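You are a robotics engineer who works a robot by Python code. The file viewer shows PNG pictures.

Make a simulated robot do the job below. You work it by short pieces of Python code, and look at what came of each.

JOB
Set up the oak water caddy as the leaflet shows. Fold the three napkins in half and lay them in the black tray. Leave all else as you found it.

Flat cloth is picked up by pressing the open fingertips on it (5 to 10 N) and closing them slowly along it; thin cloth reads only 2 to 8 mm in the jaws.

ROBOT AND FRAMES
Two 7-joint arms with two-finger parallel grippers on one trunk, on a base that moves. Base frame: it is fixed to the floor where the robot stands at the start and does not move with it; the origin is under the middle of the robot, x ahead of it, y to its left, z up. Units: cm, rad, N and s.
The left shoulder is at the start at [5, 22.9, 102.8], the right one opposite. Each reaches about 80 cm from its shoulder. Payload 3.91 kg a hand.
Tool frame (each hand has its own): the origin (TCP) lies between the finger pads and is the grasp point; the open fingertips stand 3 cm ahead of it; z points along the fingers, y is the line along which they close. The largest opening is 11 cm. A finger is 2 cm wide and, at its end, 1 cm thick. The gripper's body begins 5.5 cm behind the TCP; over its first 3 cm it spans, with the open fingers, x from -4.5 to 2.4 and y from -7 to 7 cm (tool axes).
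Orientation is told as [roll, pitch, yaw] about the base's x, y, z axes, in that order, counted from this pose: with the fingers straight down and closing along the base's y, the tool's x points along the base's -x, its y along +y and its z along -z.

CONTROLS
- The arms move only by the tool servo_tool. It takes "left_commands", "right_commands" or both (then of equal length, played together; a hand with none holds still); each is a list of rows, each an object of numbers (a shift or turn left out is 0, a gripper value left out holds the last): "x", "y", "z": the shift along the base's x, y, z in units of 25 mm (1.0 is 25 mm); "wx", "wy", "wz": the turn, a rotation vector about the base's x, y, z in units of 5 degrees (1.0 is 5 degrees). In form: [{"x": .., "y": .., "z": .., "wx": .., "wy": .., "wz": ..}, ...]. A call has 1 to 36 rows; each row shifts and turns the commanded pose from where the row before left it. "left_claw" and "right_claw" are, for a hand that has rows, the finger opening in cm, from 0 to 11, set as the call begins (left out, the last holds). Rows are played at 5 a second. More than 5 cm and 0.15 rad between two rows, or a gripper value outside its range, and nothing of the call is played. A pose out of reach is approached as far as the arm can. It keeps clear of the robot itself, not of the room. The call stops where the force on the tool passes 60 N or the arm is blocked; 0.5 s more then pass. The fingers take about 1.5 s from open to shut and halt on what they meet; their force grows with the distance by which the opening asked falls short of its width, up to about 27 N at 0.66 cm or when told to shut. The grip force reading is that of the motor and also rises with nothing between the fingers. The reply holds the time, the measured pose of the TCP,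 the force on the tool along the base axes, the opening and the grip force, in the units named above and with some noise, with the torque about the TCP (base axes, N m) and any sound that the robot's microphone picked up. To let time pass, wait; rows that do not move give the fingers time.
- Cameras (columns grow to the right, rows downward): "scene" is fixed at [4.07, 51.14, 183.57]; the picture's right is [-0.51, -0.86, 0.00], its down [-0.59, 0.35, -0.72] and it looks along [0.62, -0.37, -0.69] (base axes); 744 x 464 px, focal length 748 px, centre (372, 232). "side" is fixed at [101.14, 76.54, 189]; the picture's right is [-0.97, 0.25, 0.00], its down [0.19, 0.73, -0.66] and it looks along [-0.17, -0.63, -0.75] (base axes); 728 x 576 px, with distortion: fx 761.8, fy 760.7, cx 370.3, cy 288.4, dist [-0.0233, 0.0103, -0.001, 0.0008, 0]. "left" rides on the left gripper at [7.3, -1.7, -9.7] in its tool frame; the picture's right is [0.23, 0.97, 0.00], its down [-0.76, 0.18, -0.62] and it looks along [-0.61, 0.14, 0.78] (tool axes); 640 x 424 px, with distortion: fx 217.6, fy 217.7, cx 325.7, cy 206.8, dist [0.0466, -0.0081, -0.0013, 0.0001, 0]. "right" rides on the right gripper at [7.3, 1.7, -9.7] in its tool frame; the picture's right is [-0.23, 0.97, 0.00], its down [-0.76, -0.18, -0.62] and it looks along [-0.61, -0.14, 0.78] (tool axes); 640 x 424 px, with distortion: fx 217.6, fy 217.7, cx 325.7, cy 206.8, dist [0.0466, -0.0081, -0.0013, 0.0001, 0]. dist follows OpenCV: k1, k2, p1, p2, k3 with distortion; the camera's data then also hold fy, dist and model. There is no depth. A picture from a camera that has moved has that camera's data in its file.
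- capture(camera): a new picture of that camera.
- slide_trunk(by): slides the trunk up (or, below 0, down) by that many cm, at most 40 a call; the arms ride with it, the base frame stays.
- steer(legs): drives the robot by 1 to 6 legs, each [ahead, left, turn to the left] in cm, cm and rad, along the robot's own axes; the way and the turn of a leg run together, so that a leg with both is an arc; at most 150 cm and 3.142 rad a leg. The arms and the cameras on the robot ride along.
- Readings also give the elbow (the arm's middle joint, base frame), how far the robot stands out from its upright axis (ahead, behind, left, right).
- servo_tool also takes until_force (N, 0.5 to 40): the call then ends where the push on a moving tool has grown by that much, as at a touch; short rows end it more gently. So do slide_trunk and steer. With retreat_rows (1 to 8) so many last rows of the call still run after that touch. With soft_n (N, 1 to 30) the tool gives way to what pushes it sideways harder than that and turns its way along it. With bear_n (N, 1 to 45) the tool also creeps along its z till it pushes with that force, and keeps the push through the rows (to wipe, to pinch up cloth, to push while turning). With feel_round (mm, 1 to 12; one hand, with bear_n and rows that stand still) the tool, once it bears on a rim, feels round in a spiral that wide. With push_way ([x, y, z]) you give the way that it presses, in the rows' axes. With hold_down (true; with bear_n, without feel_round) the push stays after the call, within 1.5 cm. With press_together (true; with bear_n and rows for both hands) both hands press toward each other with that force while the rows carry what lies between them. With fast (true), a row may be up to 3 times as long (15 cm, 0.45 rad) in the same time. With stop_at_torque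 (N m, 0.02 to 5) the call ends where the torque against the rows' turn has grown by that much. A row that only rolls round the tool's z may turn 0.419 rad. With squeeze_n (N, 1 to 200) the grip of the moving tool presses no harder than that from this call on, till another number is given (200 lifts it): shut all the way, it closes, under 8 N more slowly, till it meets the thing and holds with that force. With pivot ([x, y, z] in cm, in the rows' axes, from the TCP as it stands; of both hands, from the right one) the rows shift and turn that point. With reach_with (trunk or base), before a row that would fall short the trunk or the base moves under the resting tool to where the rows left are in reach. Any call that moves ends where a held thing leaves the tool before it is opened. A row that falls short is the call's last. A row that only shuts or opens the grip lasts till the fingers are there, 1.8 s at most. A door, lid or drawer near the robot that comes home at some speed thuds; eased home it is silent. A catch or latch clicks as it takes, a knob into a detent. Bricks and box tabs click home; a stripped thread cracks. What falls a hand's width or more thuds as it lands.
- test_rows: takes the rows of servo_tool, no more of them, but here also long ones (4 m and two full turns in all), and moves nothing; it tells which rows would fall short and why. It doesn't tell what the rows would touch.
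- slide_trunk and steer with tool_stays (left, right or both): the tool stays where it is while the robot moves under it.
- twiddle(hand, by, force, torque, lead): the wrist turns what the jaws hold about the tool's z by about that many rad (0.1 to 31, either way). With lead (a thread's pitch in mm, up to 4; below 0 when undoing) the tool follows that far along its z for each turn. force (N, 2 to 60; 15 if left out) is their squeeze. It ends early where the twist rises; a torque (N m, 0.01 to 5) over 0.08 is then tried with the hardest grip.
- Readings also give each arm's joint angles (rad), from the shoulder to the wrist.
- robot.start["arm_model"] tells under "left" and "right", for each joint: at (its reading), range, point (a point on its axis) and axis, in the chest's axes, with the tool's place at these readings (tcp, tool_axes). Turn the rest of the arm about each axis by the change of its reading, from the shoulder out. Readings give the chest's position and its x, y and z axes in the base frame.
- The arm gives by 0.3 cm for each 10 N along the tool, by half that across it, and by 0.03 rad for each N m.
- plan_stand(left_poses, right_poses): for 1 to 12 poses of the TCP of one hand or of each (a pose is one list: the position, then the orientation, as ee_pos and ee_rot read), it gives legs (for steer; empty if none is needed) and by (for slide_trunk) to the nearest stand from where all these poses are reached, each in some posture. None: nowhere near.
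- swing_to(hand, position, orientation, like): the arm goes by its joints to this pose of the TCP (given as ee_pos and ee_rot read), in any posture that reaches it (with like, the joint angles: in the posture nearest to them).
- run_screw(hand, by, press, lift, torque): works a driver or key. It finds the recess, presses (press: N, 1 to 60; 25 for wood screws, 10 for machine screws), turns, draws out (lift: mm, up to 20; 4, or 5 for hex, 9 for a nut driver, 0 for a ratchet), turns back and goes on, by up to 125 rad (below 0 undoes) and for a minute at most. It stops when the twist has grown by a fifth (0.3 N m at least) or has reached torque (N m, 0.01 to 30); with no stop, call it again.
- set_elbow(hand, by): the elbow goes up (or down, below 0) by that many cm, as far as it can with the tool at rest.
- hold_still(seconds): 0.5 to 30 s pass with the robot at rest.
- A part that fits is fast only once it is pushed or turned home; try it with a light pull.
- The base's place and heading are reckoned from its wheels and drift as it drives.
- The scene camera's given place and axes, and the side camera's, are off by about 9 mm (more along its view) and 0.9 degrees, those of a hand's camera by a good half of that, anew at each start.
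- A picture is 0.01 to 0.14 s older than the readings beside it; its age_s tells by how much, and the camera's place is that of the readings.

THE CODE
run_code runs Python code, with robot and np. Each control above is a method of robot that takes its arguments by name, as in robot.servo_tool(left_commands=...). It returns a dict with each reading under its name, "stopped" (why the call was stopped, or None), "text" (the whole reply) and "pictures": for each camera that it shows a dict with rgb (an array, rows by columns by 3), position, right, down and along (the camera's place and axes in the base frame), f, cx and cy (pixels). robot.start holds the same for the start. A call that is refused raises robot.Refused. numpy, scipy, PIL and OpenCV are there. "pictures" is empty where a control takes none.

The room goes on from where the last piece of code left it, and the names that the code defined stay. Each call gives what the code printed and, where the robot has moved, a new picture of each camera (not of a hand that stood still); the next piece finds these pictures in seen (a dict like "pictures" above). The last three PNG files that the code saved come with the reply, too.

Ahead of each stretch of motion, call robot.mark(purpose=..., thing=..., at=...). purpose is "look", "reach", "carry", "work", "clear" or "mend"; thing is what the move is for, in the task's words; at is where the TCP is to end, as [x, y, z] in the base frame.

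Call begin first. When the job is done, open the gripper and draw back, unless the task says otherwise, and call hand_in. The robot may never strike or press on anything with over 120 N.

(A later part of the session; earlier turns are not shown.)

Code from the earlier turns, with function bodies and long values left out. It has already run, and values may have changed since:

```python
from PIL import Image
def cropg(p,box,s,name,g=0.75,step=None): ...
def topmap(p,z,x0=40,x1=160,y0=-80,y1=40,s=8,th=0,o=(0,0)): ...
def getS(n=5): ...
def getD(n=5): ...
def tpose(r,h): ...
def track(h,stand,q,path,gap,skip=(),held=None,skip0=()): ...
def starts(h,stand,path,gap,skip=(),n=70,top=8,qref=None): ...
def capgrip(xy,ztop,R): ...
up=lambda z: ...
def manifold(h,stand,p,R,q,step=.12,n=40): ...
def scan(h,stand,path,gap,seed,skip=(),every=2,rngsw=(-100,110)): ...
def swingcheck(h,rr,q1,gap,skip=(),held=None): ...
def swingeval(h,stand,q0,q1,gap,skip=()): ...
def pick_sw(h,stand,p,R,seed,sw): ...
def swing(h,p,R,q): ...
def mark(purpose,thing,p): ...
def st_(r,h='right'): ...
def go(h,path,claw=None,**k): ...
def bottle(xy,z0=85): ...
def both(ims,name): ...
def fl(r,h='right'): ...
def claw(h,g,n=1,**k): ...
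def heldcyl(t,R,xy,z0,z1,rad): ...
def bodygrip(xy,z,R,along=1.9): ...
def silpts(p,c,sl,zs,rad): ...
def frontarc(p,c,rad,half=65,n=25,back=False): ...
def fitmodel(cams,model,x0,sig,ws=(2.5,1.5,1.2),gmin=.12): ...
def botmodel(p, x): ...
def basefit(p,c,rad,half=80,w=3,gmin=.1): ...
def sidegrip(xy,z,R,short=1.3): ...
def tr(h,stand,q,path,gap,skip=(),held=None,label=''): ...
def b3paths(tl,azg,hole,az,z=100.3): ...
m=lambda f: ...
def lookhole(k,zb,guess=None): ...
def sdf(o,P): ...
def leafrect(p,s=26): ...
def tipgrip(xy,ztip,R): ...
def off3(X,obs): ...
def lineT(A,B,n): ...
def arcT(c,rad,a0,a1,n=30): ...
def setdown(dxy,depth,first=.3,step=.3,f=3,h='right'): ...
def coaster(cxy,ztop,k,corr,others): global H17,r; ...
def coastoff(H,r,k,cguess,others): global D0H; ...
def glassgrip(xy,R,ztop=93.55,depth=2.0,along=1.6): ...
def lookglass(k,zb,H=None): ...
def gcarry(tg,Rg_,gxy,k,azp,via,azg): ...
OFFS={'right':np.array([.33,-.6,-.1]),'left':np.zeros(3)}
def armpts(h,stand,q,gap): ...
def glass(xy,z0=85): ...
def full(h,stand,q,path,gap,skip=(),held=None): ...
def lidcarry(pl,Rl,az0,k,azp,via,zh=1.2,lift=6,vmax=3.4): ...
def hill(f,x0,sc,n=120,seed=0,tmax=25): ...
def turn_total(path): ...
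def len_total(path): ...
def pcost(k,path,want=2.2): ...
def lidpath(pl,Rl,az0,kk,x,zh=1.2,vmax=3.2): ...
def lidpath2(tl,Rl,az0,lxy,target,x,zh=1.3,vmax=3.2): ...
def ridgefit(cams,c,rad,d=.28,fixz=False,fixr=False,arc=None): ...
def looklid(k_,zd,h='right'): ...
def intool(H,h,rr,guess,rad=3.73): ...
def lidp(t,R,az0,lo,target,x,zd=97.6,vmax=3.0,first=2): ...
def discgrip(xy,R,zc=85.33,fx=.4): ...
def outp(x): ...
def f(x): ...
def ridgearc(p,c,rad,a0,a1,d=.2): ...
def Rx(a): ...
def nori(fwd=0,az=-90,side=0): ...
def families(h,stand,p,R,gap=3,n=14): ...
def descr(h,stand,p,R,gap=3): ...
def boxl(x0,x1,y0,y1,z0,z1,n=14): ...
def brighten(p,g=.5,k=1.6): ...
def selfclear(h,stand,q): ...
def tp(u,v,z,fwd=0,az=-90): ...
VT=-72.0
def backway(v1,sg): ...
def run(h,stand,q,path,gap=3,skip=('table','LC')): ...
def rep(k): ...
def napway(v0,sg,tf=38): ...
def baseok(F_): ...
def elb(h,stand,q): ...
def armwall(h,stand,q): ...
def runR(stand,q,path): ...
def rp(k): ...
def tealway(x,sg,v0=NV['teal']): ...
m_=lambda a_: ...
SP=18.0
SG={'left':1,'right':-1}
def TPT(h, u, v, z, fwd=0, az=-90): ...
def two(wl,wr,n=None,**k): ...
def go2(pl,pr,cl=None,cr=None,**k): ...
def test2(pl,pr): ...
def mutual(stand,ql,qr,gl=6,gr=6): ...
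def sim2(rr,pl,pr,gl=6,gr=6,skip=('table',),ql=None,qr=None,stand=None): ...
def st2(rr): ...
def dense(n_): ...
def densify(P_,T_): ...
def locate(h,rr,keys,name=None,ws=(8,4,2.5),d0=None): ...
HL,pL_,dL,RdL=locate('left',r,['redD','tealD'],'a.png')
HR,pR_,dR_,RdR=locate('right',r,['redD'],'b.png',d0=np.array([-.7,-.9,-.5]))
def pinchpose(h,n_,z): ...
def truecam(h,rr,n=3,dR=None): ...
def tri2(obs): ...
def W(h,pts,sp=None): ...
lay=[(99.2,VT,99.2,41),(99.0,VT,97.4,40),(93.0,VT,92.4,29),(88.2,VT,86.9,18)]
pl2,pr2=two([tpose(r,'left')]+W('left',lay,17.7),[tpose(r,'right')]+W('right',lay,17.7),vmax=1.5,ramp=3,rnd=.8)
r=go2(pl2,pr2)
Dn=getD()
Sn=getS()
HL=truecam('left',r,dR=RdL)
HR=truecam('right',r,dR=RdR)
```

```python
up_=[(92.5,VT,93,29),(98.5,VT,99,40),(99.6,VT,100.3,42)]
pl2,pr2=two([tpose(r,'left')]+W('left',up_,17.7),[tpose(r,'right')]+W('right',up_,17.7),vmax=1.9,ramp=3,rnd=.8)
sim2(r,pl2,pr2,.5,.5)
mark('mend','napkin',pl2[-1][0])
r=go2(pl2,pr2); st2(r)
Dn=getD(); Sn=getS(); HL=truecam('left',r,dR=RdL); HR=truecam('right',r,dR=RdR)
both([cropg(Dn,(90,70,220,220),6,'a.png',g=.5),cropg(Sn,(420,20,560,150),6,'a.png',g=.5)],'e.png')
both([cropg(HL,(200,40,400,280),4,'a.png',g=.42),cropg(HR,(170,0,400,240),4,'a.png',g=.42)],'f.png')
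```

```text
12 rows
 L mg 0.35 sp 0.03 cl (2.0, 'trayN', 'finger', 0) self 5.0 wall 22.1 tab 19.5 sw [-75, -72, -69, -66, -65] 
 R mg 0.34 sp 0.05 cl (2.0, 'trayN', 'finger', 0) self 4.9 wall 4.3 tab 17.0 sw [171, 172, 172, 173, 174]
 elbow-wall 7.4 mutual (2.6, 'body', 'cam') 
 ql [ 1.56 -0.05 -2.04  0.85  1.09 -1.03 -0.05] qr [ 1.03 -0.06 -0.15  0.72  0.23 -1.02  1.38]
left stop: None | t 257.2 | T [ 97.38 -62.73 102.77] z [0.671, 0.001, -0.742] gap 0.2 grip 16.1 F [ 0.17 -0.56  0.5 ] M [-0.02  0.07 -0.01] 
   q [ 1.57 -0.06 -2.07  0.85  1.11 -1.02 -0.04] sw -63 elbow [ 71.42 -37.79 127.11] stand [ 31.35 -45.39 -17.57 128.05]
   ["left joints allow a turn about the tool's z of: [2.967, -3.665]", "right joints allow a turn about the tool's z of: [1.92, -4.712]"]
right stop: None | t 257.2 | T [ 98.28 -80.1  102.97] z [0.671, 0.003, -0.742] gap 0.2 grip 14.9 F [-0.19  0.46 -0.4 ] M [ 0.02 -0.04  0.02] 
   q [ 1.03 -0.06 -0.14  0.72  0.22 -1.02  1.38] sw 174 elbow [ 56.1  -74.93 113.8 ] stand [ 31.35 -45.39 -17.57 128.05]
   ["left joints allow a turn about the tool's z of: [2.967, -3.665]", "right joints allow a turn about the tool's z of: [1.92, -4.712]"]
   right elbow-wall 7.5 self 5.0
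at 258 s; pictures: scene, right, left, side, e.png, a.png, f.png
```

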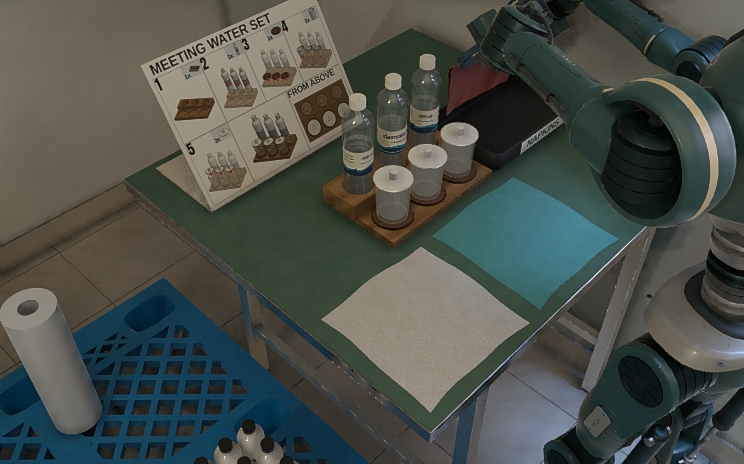

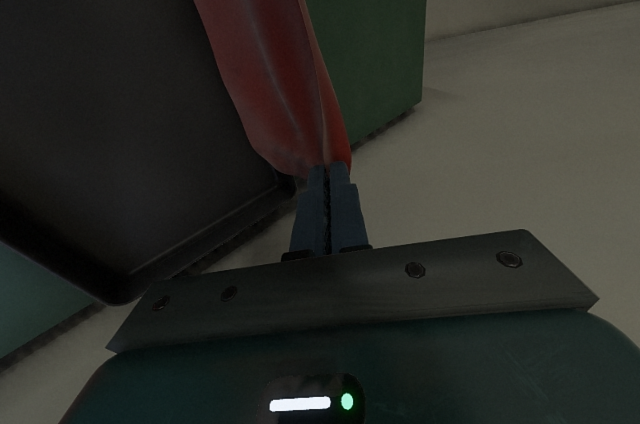

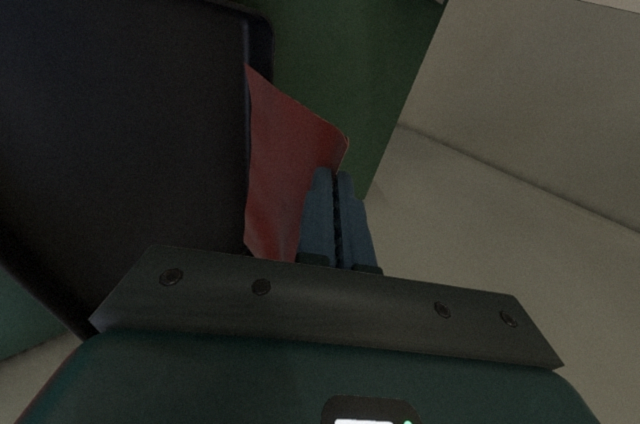

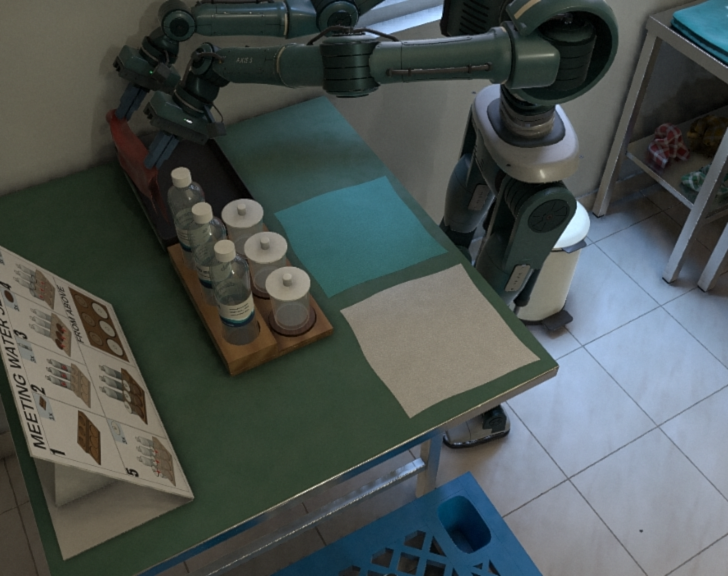

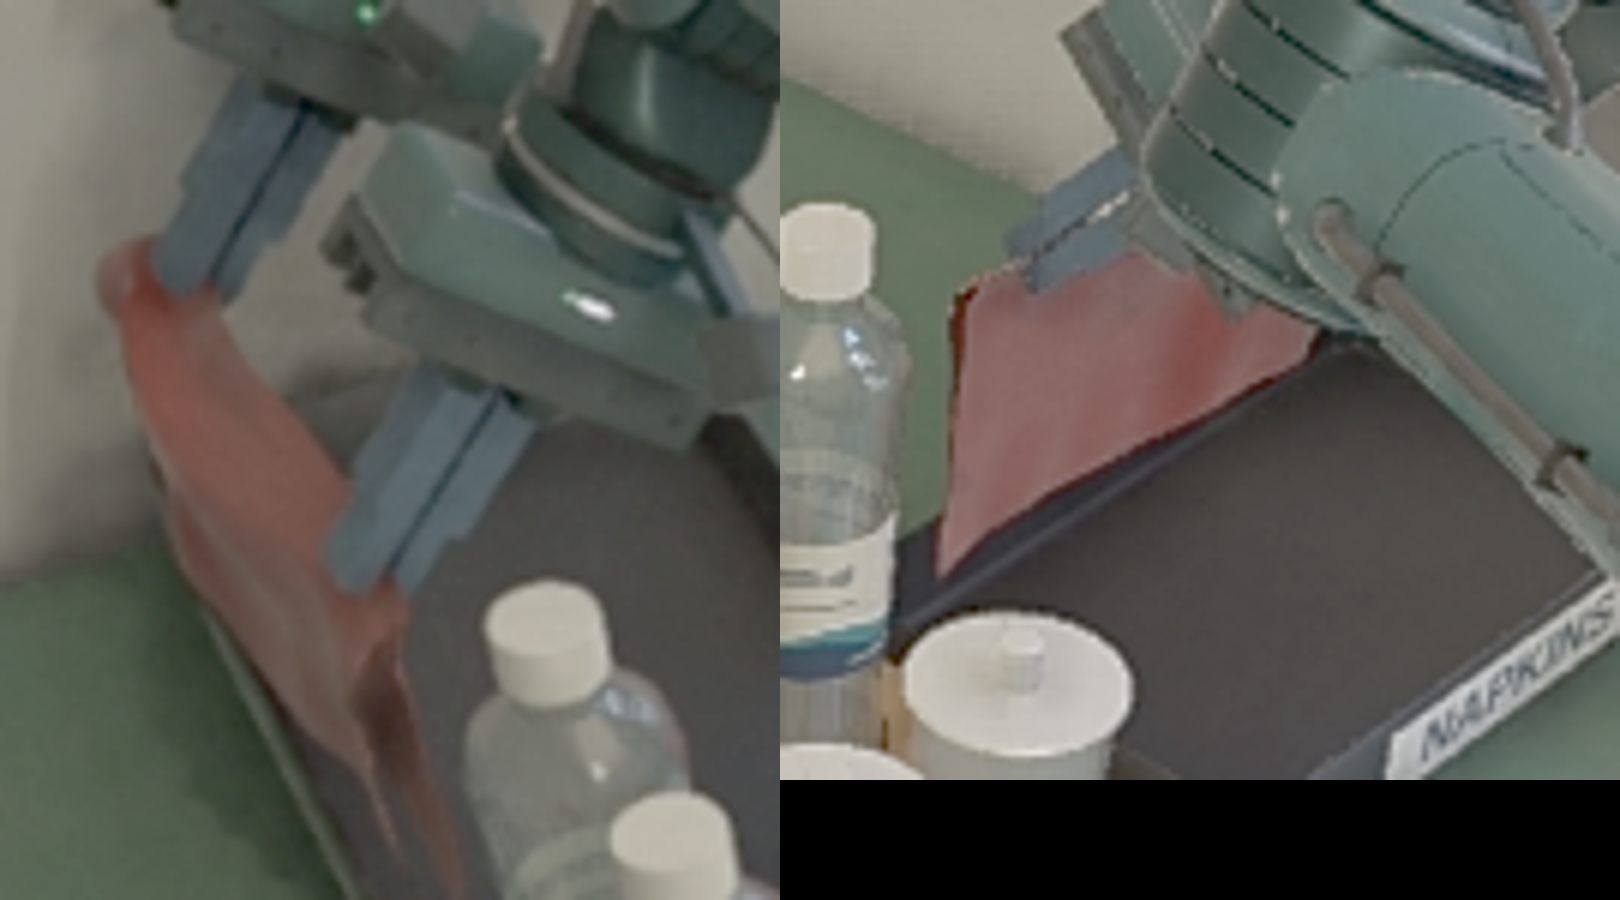

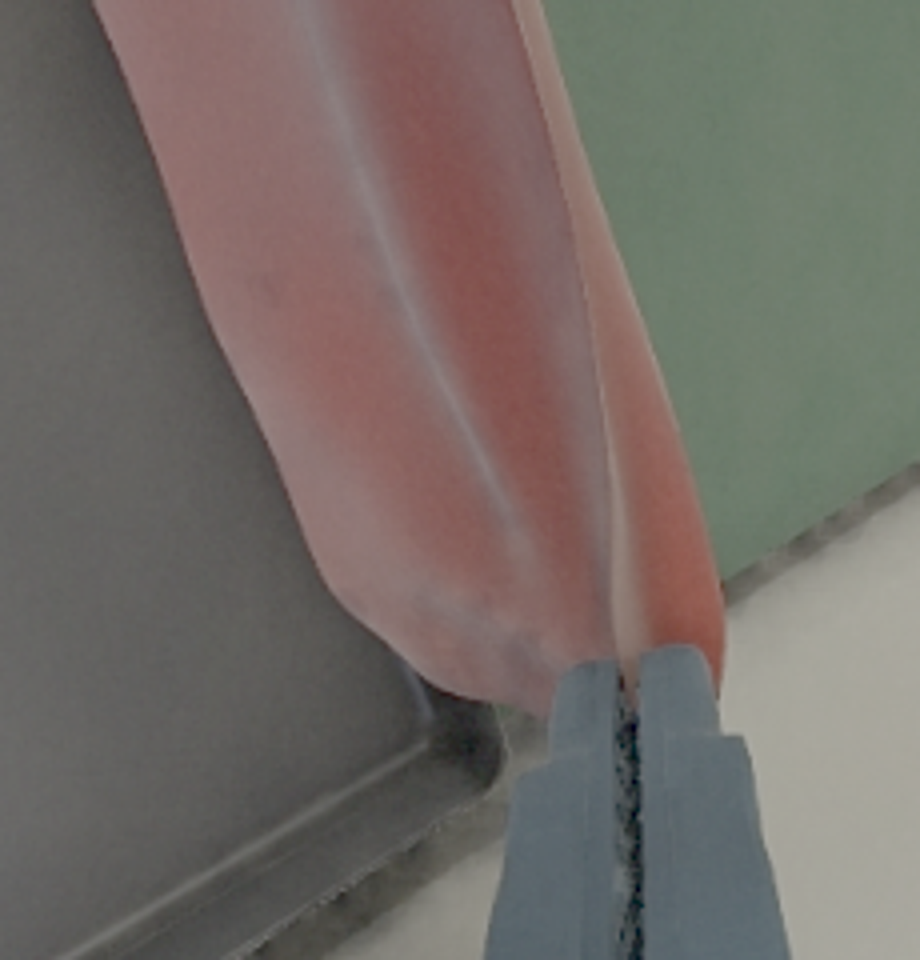

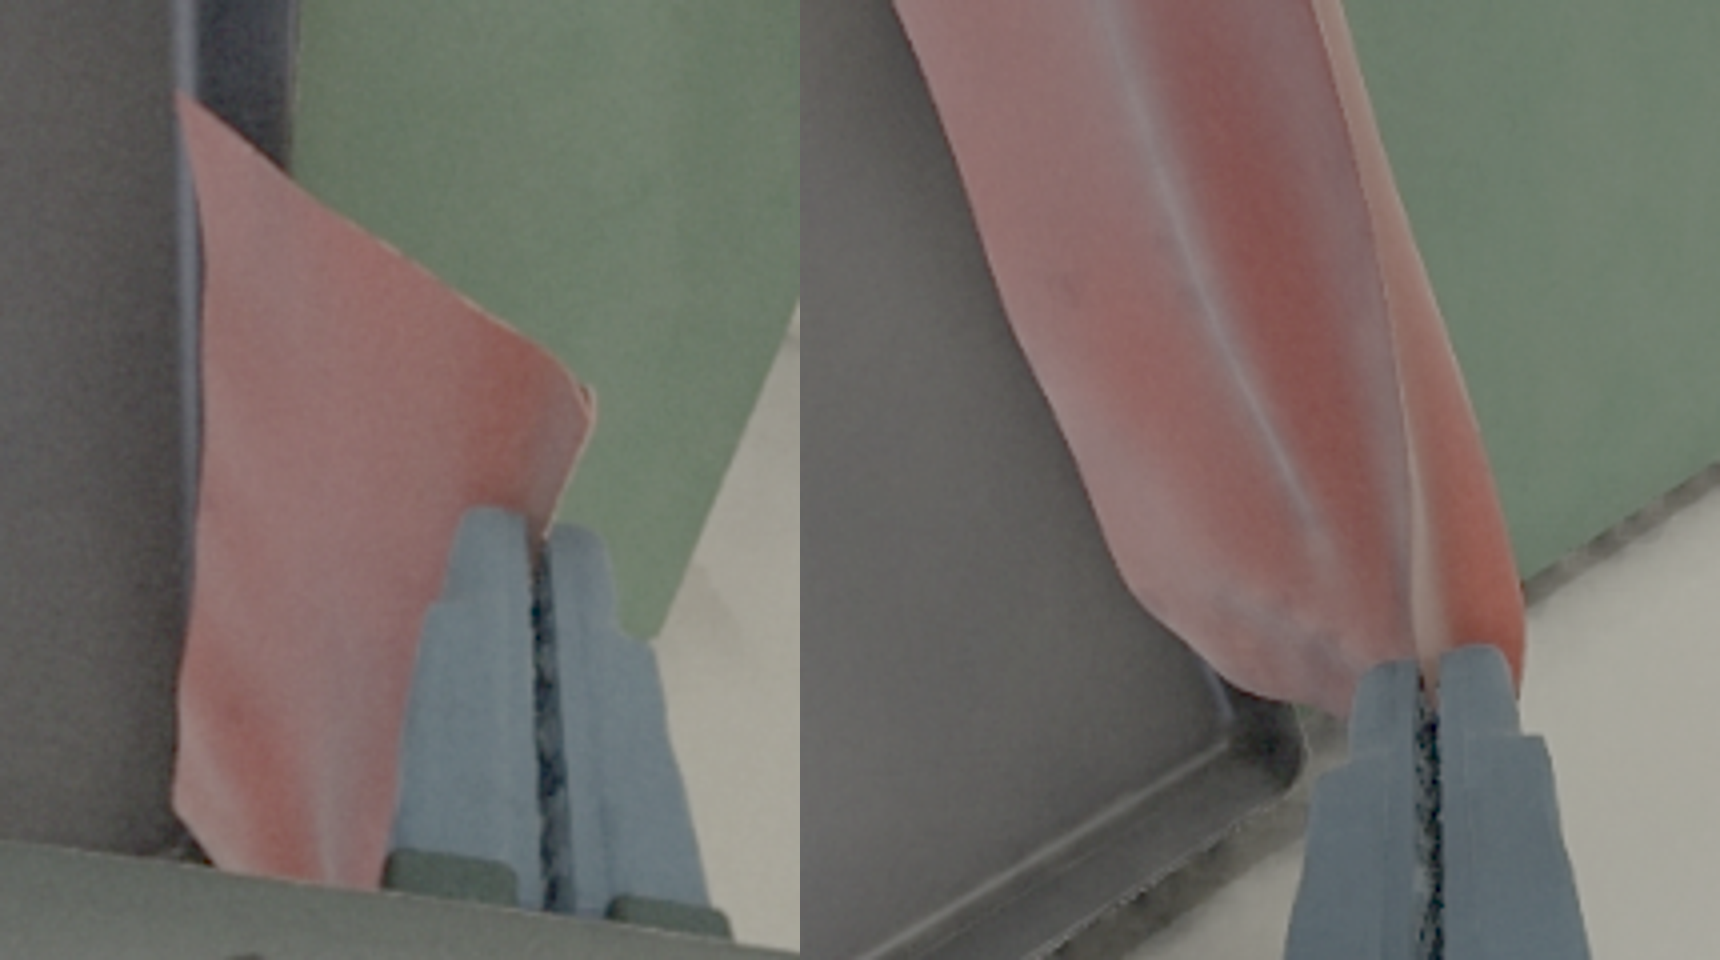

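```python
lay=[(99.7,VT,97.7,41),(95.5,VT,96.2,35),(90.5,VT,91.8,23),(87.1,VT,86.9,12)]
pl2,pr2=two([tpose(r,'left')]+W('left',lay,17.8),[tpose(r,'right')]+W('right',lay,17.8),vmax=1.8,ramp=3,rnd=.9)
sim2(r,pl2,pr2,1.8,1.8); print(np.array([p+3*R_[:,2]+OFFS['left'] for p,R_ in pl2])[:,[0,2]].T)
mark('mend','napkin',pl2[-1][0])
r=go2(pl2,pr2); st2(r)
Dn=getD(); Sn=getS(); HL=truecam('left',r,dR=RdL); HR=truecam('right',r,dR=RdR)
both([topmap(brighten(HL,.9),85.7,80,104,-90,-54,s=22),topmap(brighten(HR,.9),85.7,80,104,-90,-54,s=22)],'c.png')
both([cropg(Dn,(110,120,240,240),7,'a.png',g=.5),cropg(HR,(280,20,480,230),4,'a.png',g=.45)],'e.png')
```

```text
14 rows
 L mg 0.33 sp 0.06 cl (0.8, 'trayN', 'finger', 14) self 4.9 wall 22.0 tab 20.1 sw [-63, -64, -66, -70, -74] 
 R mg 0.34 sp 0.09 cl (0.8, 'trayN', 'finger', 14) self 4.9 wall 4.2 tab 18.0 sw [174, 174, 173, 172, 172]
 elbow-wall 7.4 mutual (2.7, 'body', 'cam') 
 ql [ 1.34 -0.06 -1.94  0.81  1.43 -1.09 -0.28] qr [ 0.88 -0.03 -0.2   0.73  0.17 -1.39  1.41]
[[ 99.68  99.68  99.68  99.44  98.15  96.48  94.93  93.54  92.16  90.81  89.68  88.65  87.79  87.27  87.1 ]
 [100.38 100.1   99.26  98.01  97.15  96.53  95.65  94.46  93.24  92.    90.6   89.11  87.88  87.14  86.9 ]]
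left stop: None | t 261.5 | T [ 86.11 -62.64  89.92] z [0.207, -0.002, -0.978] gap 0.2 grip 16.4 F [-0.25 -0.56  0.8 ] M [-0.01 -0.02 -0.01] 
   q [ 1.34 -0.06 -1.92  0.81  1.41 -1.1  -0.27] sw -77 elbow [ 70.46 -37.54 120.08] stand [ 31.36 -45.38 -17.57 127.96]
   ["left joints allow a turn about the tool's z of: [2.618, -3.316]", "right joints allow a turn about the tool's z of: [1.745, -4.712]"]
right stop: None | t 261.5 | T [ 87.15 -80.11  90.16] z [0.211, -0.0, -0.977] gap 0.2 grip 14.8 F [-0.41  0.42  0.3 ] M [ 0.05 -0.06  0.01] 
   q [ 0.88 -0.03 -0.18  0.73  0.15 -1.4   1.41] sw 172 elbow [ 53.53 -74.98 109.69] stand [ 31.36 -45.38 -17.57 127.96]
   ["left joints allow a turn about the tool's z of: [2.618, -3.316]", "right joints allow a turn about the tool's z of: [1.745, -4.712]"]
   right elbow-wall 7.5 self 4.9
at 262 s; pictures: scene, right, left, side, c.png, a.png, e.png
```

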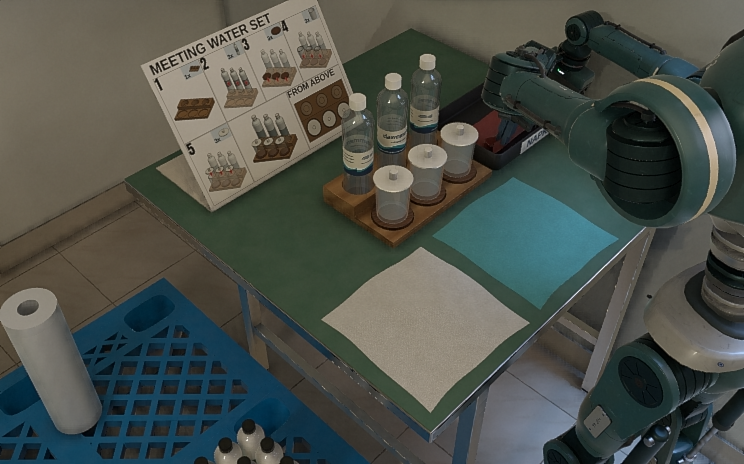

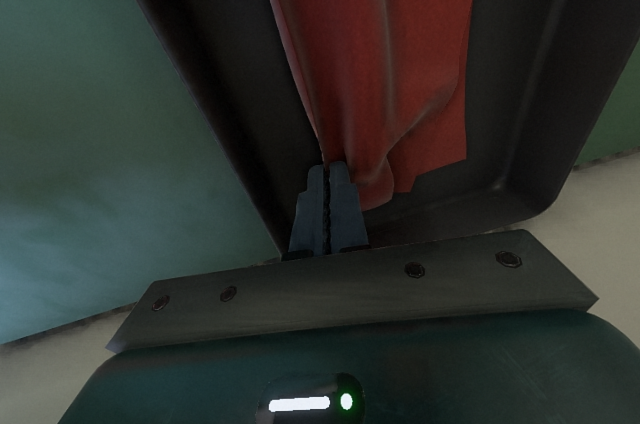

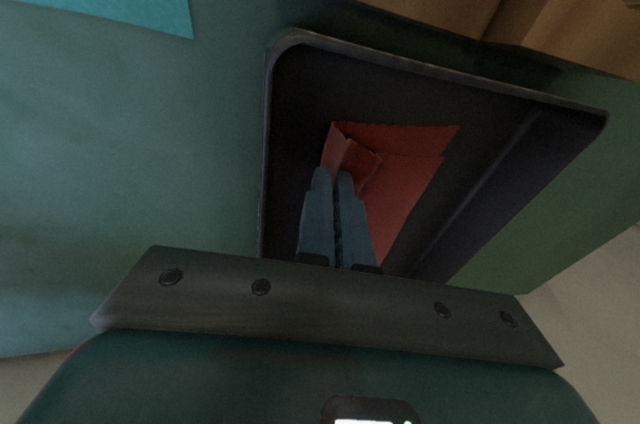

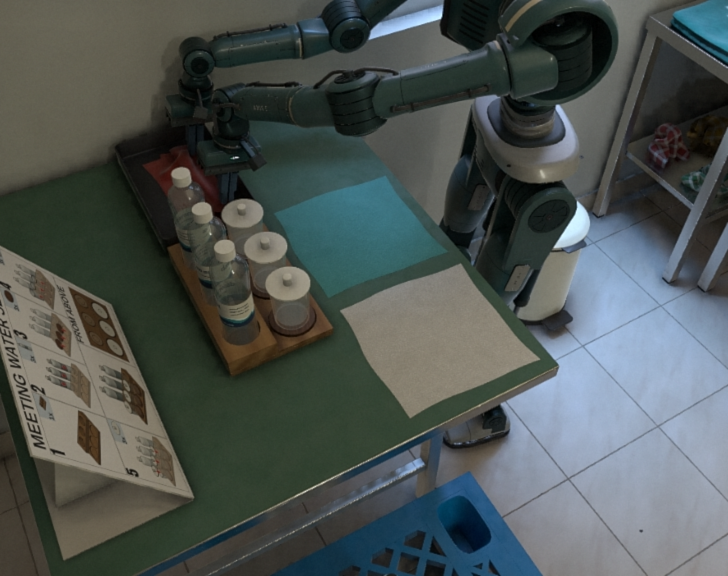

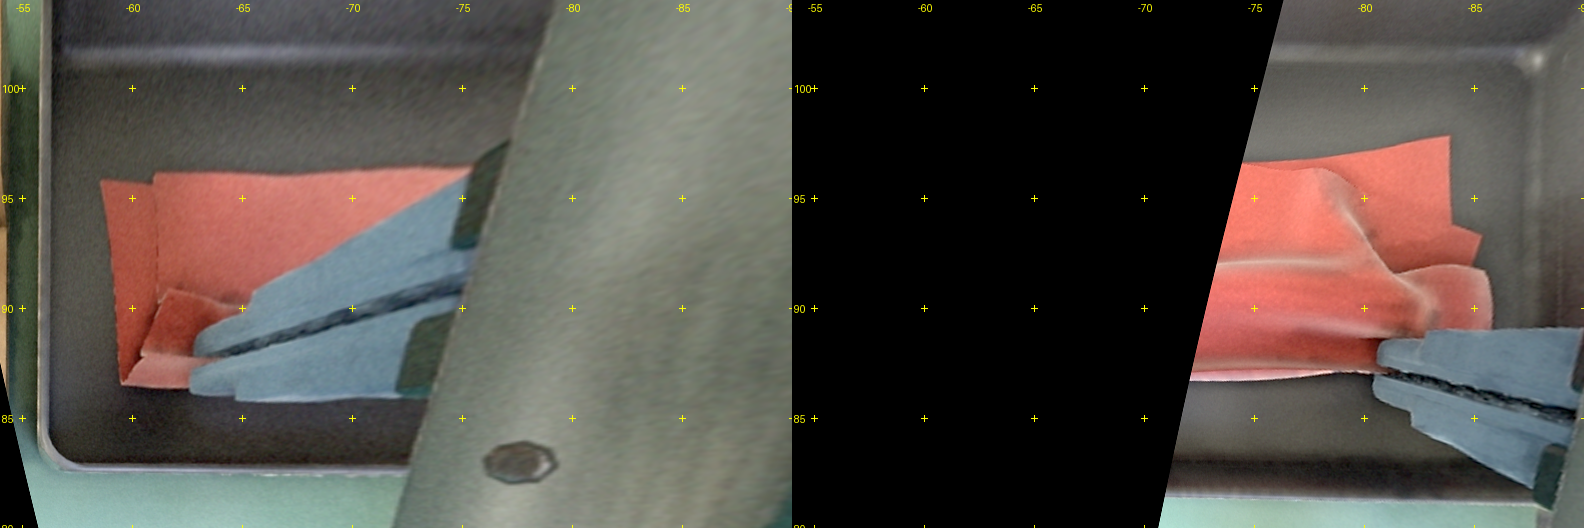

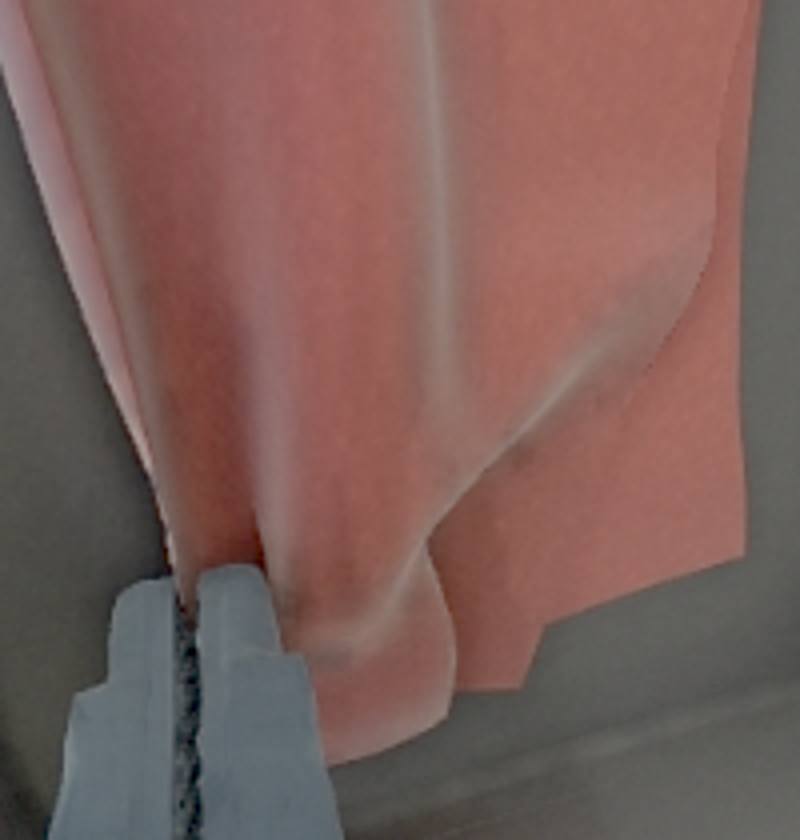

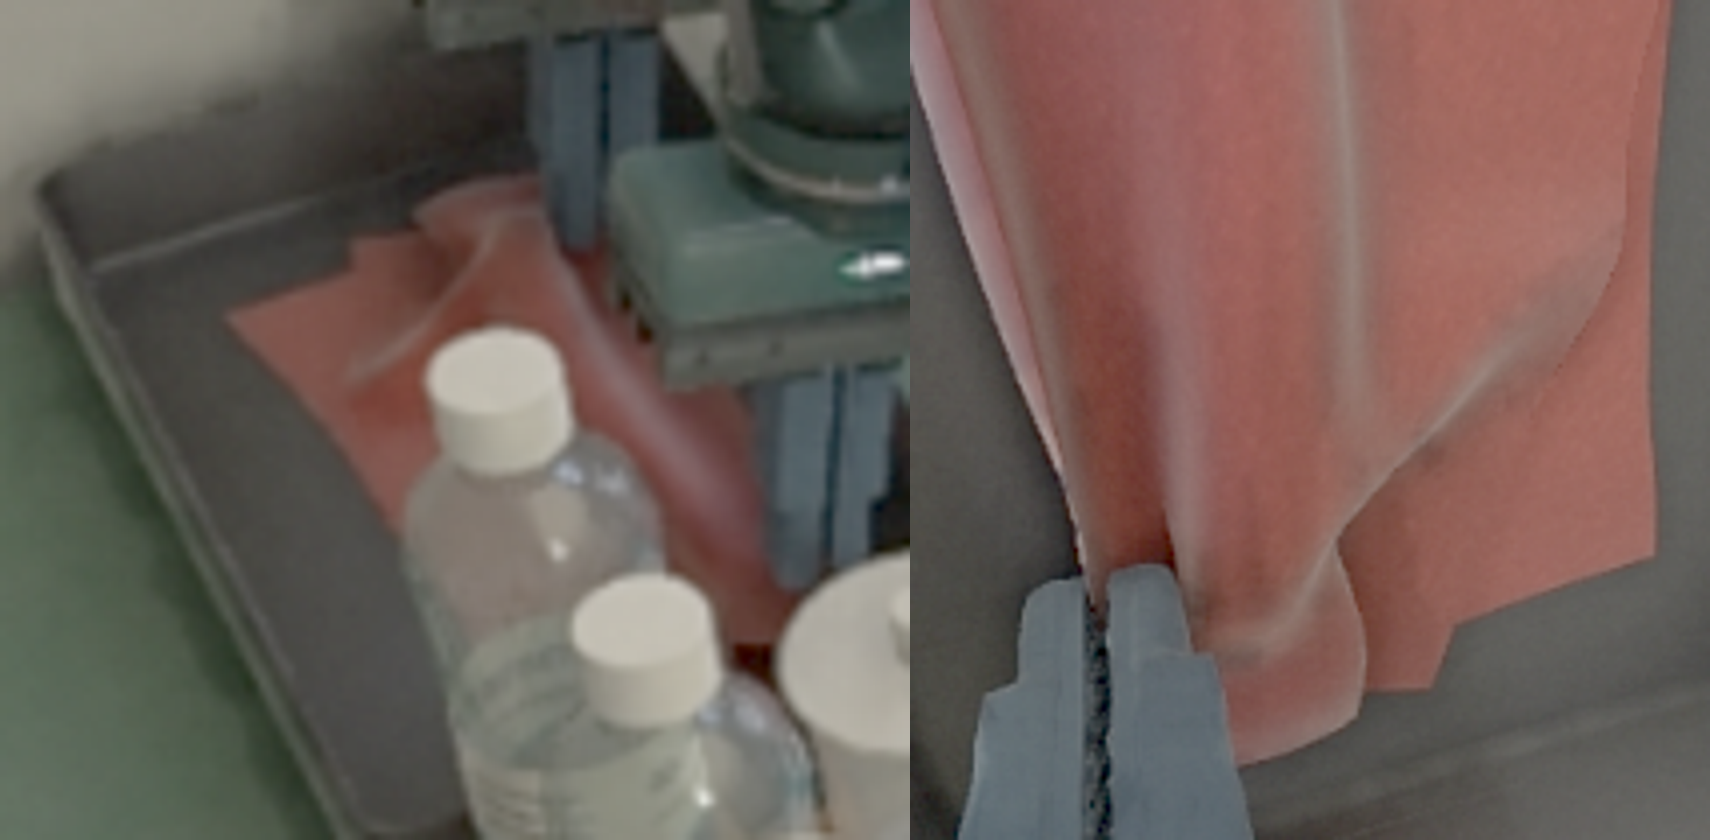

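```python
def enh(p,box,s,name,lo=2,hi=99.5,ch=None):
    a=np.asarray(p['rgb'],float)[box[1]:box[3],box[0]:box[2]]; g=a.mean(2) if ch is None else a[...,ch]
    m=a[...,0]>a[...,1]*1.3 if ch is None else g>0
    l,h_=np.percentile(g[m],[lo,hi]) if m.any() else (g.min(),g.max())
    im=Image.fromarray((np.clip((g-l)/(h_-l),0,1)*255).astype(np.uint8)).resize(((box[2]-box[0])*s,(box[3]-box[1])*s),Image.BICUBIC).convert('RGB'); im.save(name); return im
HR=truecam('right',r,n=8,dR=RdR); HL=truecam('left',r,n=8,dR=RdL); Dn=getD()
enh(HR,(340,50,480,220),8,'d.png'); enh(HL,(310,110,470,230),8,'f.png'); enh(Dn,(135,138,205,195),16,'g.png');
```

```text
at 262 s; pictures: d.png, f.png, g.png
```

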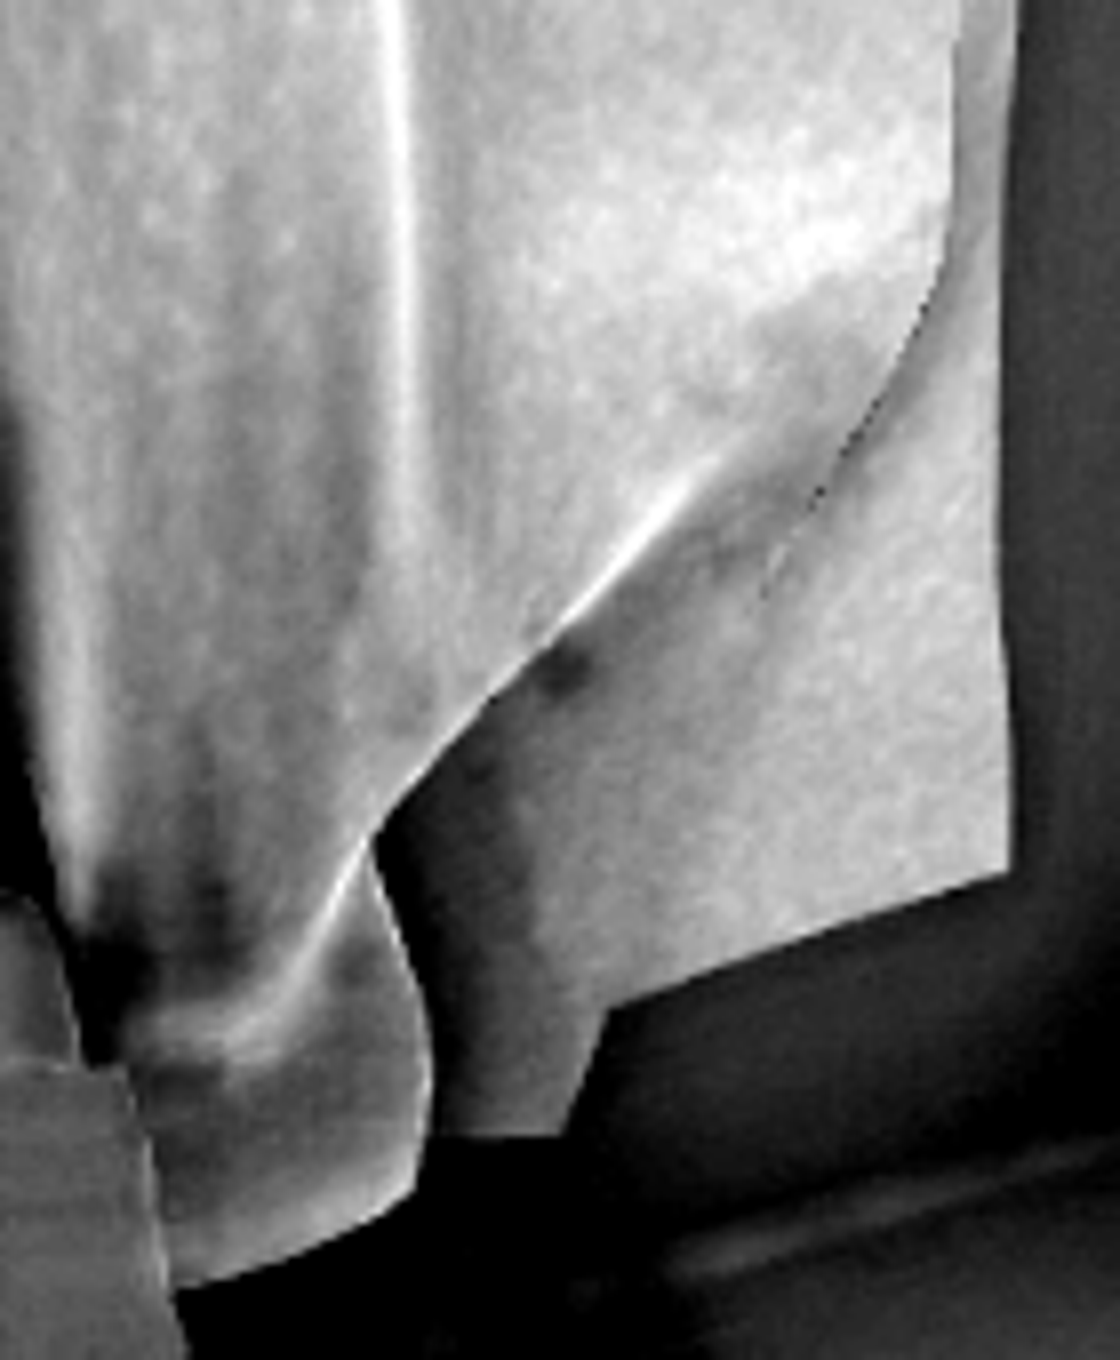

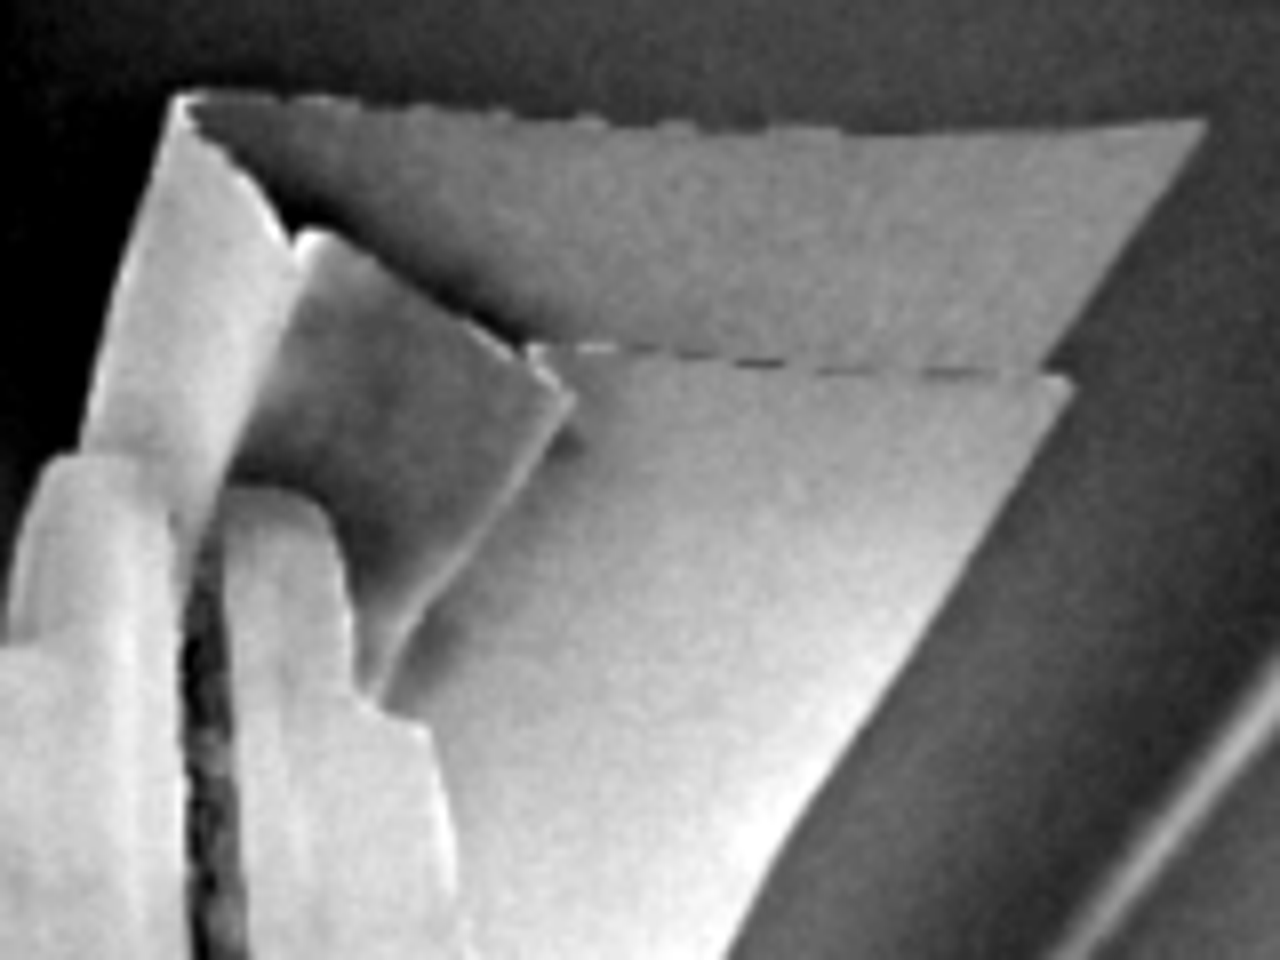

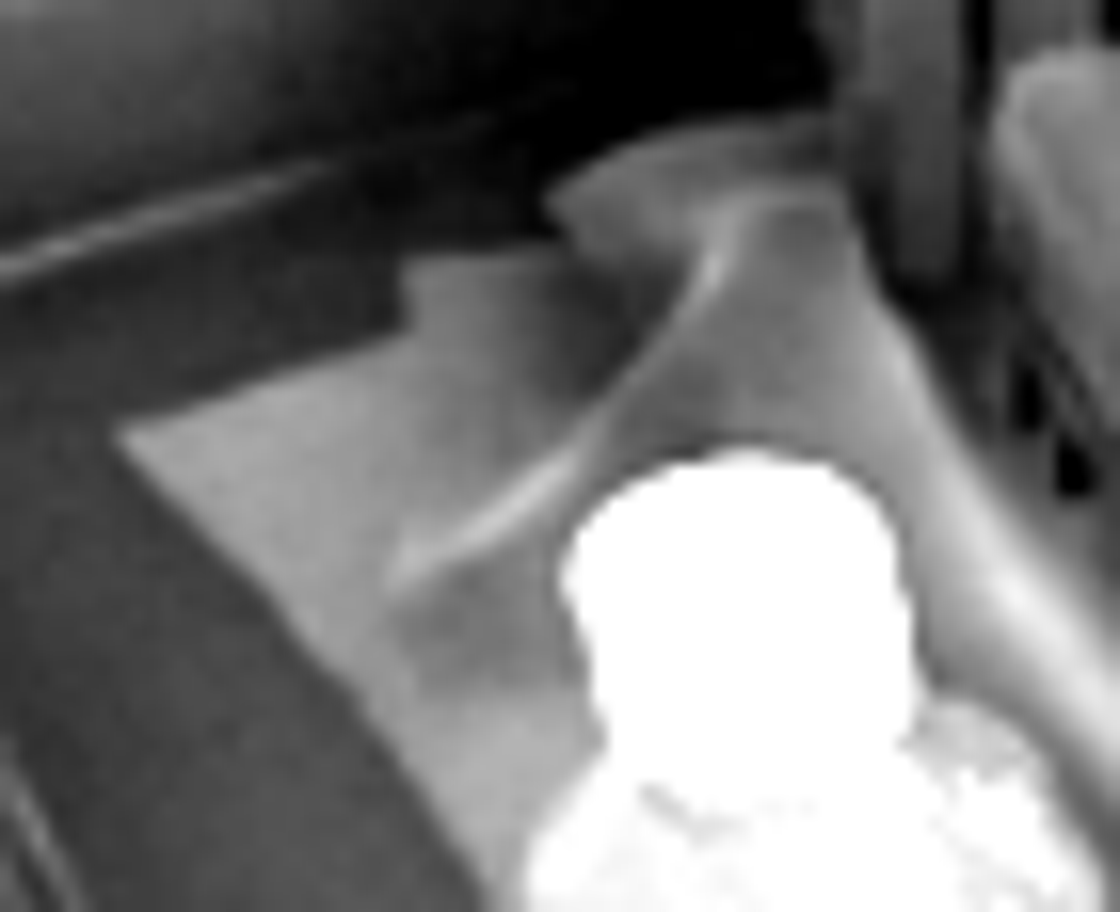

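```python
mark('clear','napkin',tpose(r,'left')[0]+up(4))
r=robot.servo_tool(left_commands=[{}],right_commands=[{}],left_claw=1.8,right_claw=1.8); 
pl2,pr2=two([tpose(r,'left'),TPT('left',86.6,VT+8.9,89.5,13),TPT('left',85.5,VT+11.5,92.5,14)],[tpose(r,'right'),TPT('right',86.6,VT-8.9,89.5,13),TPT('right',87.5,VT-8.9,91.5,18)],vmax=1.8,ramp=2)
sim2(r,pl2,pr2,1.8,1.8)
r=go2(pl2,pr2); st2(r)
Dn=getD(); Sn=getS(); HL=truecam('left',r,dR=RdL); HR=truecam('right',r,n=6,dR=RdR)
both([topmap(brighten(HL,.9),85.6,80,104,-90,-54,s=22),topmap(brighten(HR,.9),85.6,80,104,-90,-54,s=22)],'c.png')
both([cropg(Dn,(110,120,240,240),7,'a.png',g=.5),enh(HR,(250,0,450,210),4,'a.png')],'e.png')
```

```text
6 rows
 L mg 0.35 sp 0.11 cl (0.6, 'trayN', 'finger', 1) self 5.0 wall 22.2 tab 20.0 sw [-77, -76, -74] 
 R mg 0.37 sp 0.07 cl (0.7, 'trayN', 'finger', 0) self 4.9 wall 4.3 tab 16.7 sw [172, 172, 173]
 elbow-wall 7.4 mutual (2.8, 'body', 'cam') 
 ql [ 1.49  0.11 -1.93  1.19  1.37 -1.17 -0.08] qr [ 0.81 -0.01 -0.17  1.    0.16 -1.49  1.42]
left stop: None | t 264.1 | T [ 84.54 -60.01  95.59] z [0.237, 0.003, -0.972] gap 1.8 grip 0.0 F [ 0.14 -0.24  0.9 ] M [0.03 0.03 0.  ] 
   q [ 1.5   0.11 -1.94  1.19  1.39 -1.16 -0.09] sw -73 elbow [ 72.95 -33.01 125.02] stand [ 31.37 -45.38 -17.57 128.05]
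   ["left joints allow a turn about the tool's z of: [2.793, -3.142]", "right joints allow a turn about the tool's z of: [1.92, -4.887]"]
right stop: None | t 264.1 | T [ 87.28 -80.12  94.76] z [0.309, -0.002, -0.951] gap 1.8 grip 0.0 F [ 0.07 -0.12 -0.2 ] M [ 0.02 -0.01 -0.01] 
   q [ 0.81  0.   -0.2   0.99  0.19 -1.48  1.43] sw 171 elbow [ 52.02 -75.62 108.12] stand [ 31.37 -45.38 -17.57 128.05]
   ["left joints allow a turn about the tool's z of: [2.793, -3.142]", "right joints allow a turn about the tool's z of: [1.92, -4.887]"]
   right elbow-wall 7.2 self 5.1
at 264 s; pictures: scene, right, left, side, c.png, a.png, e.png
```

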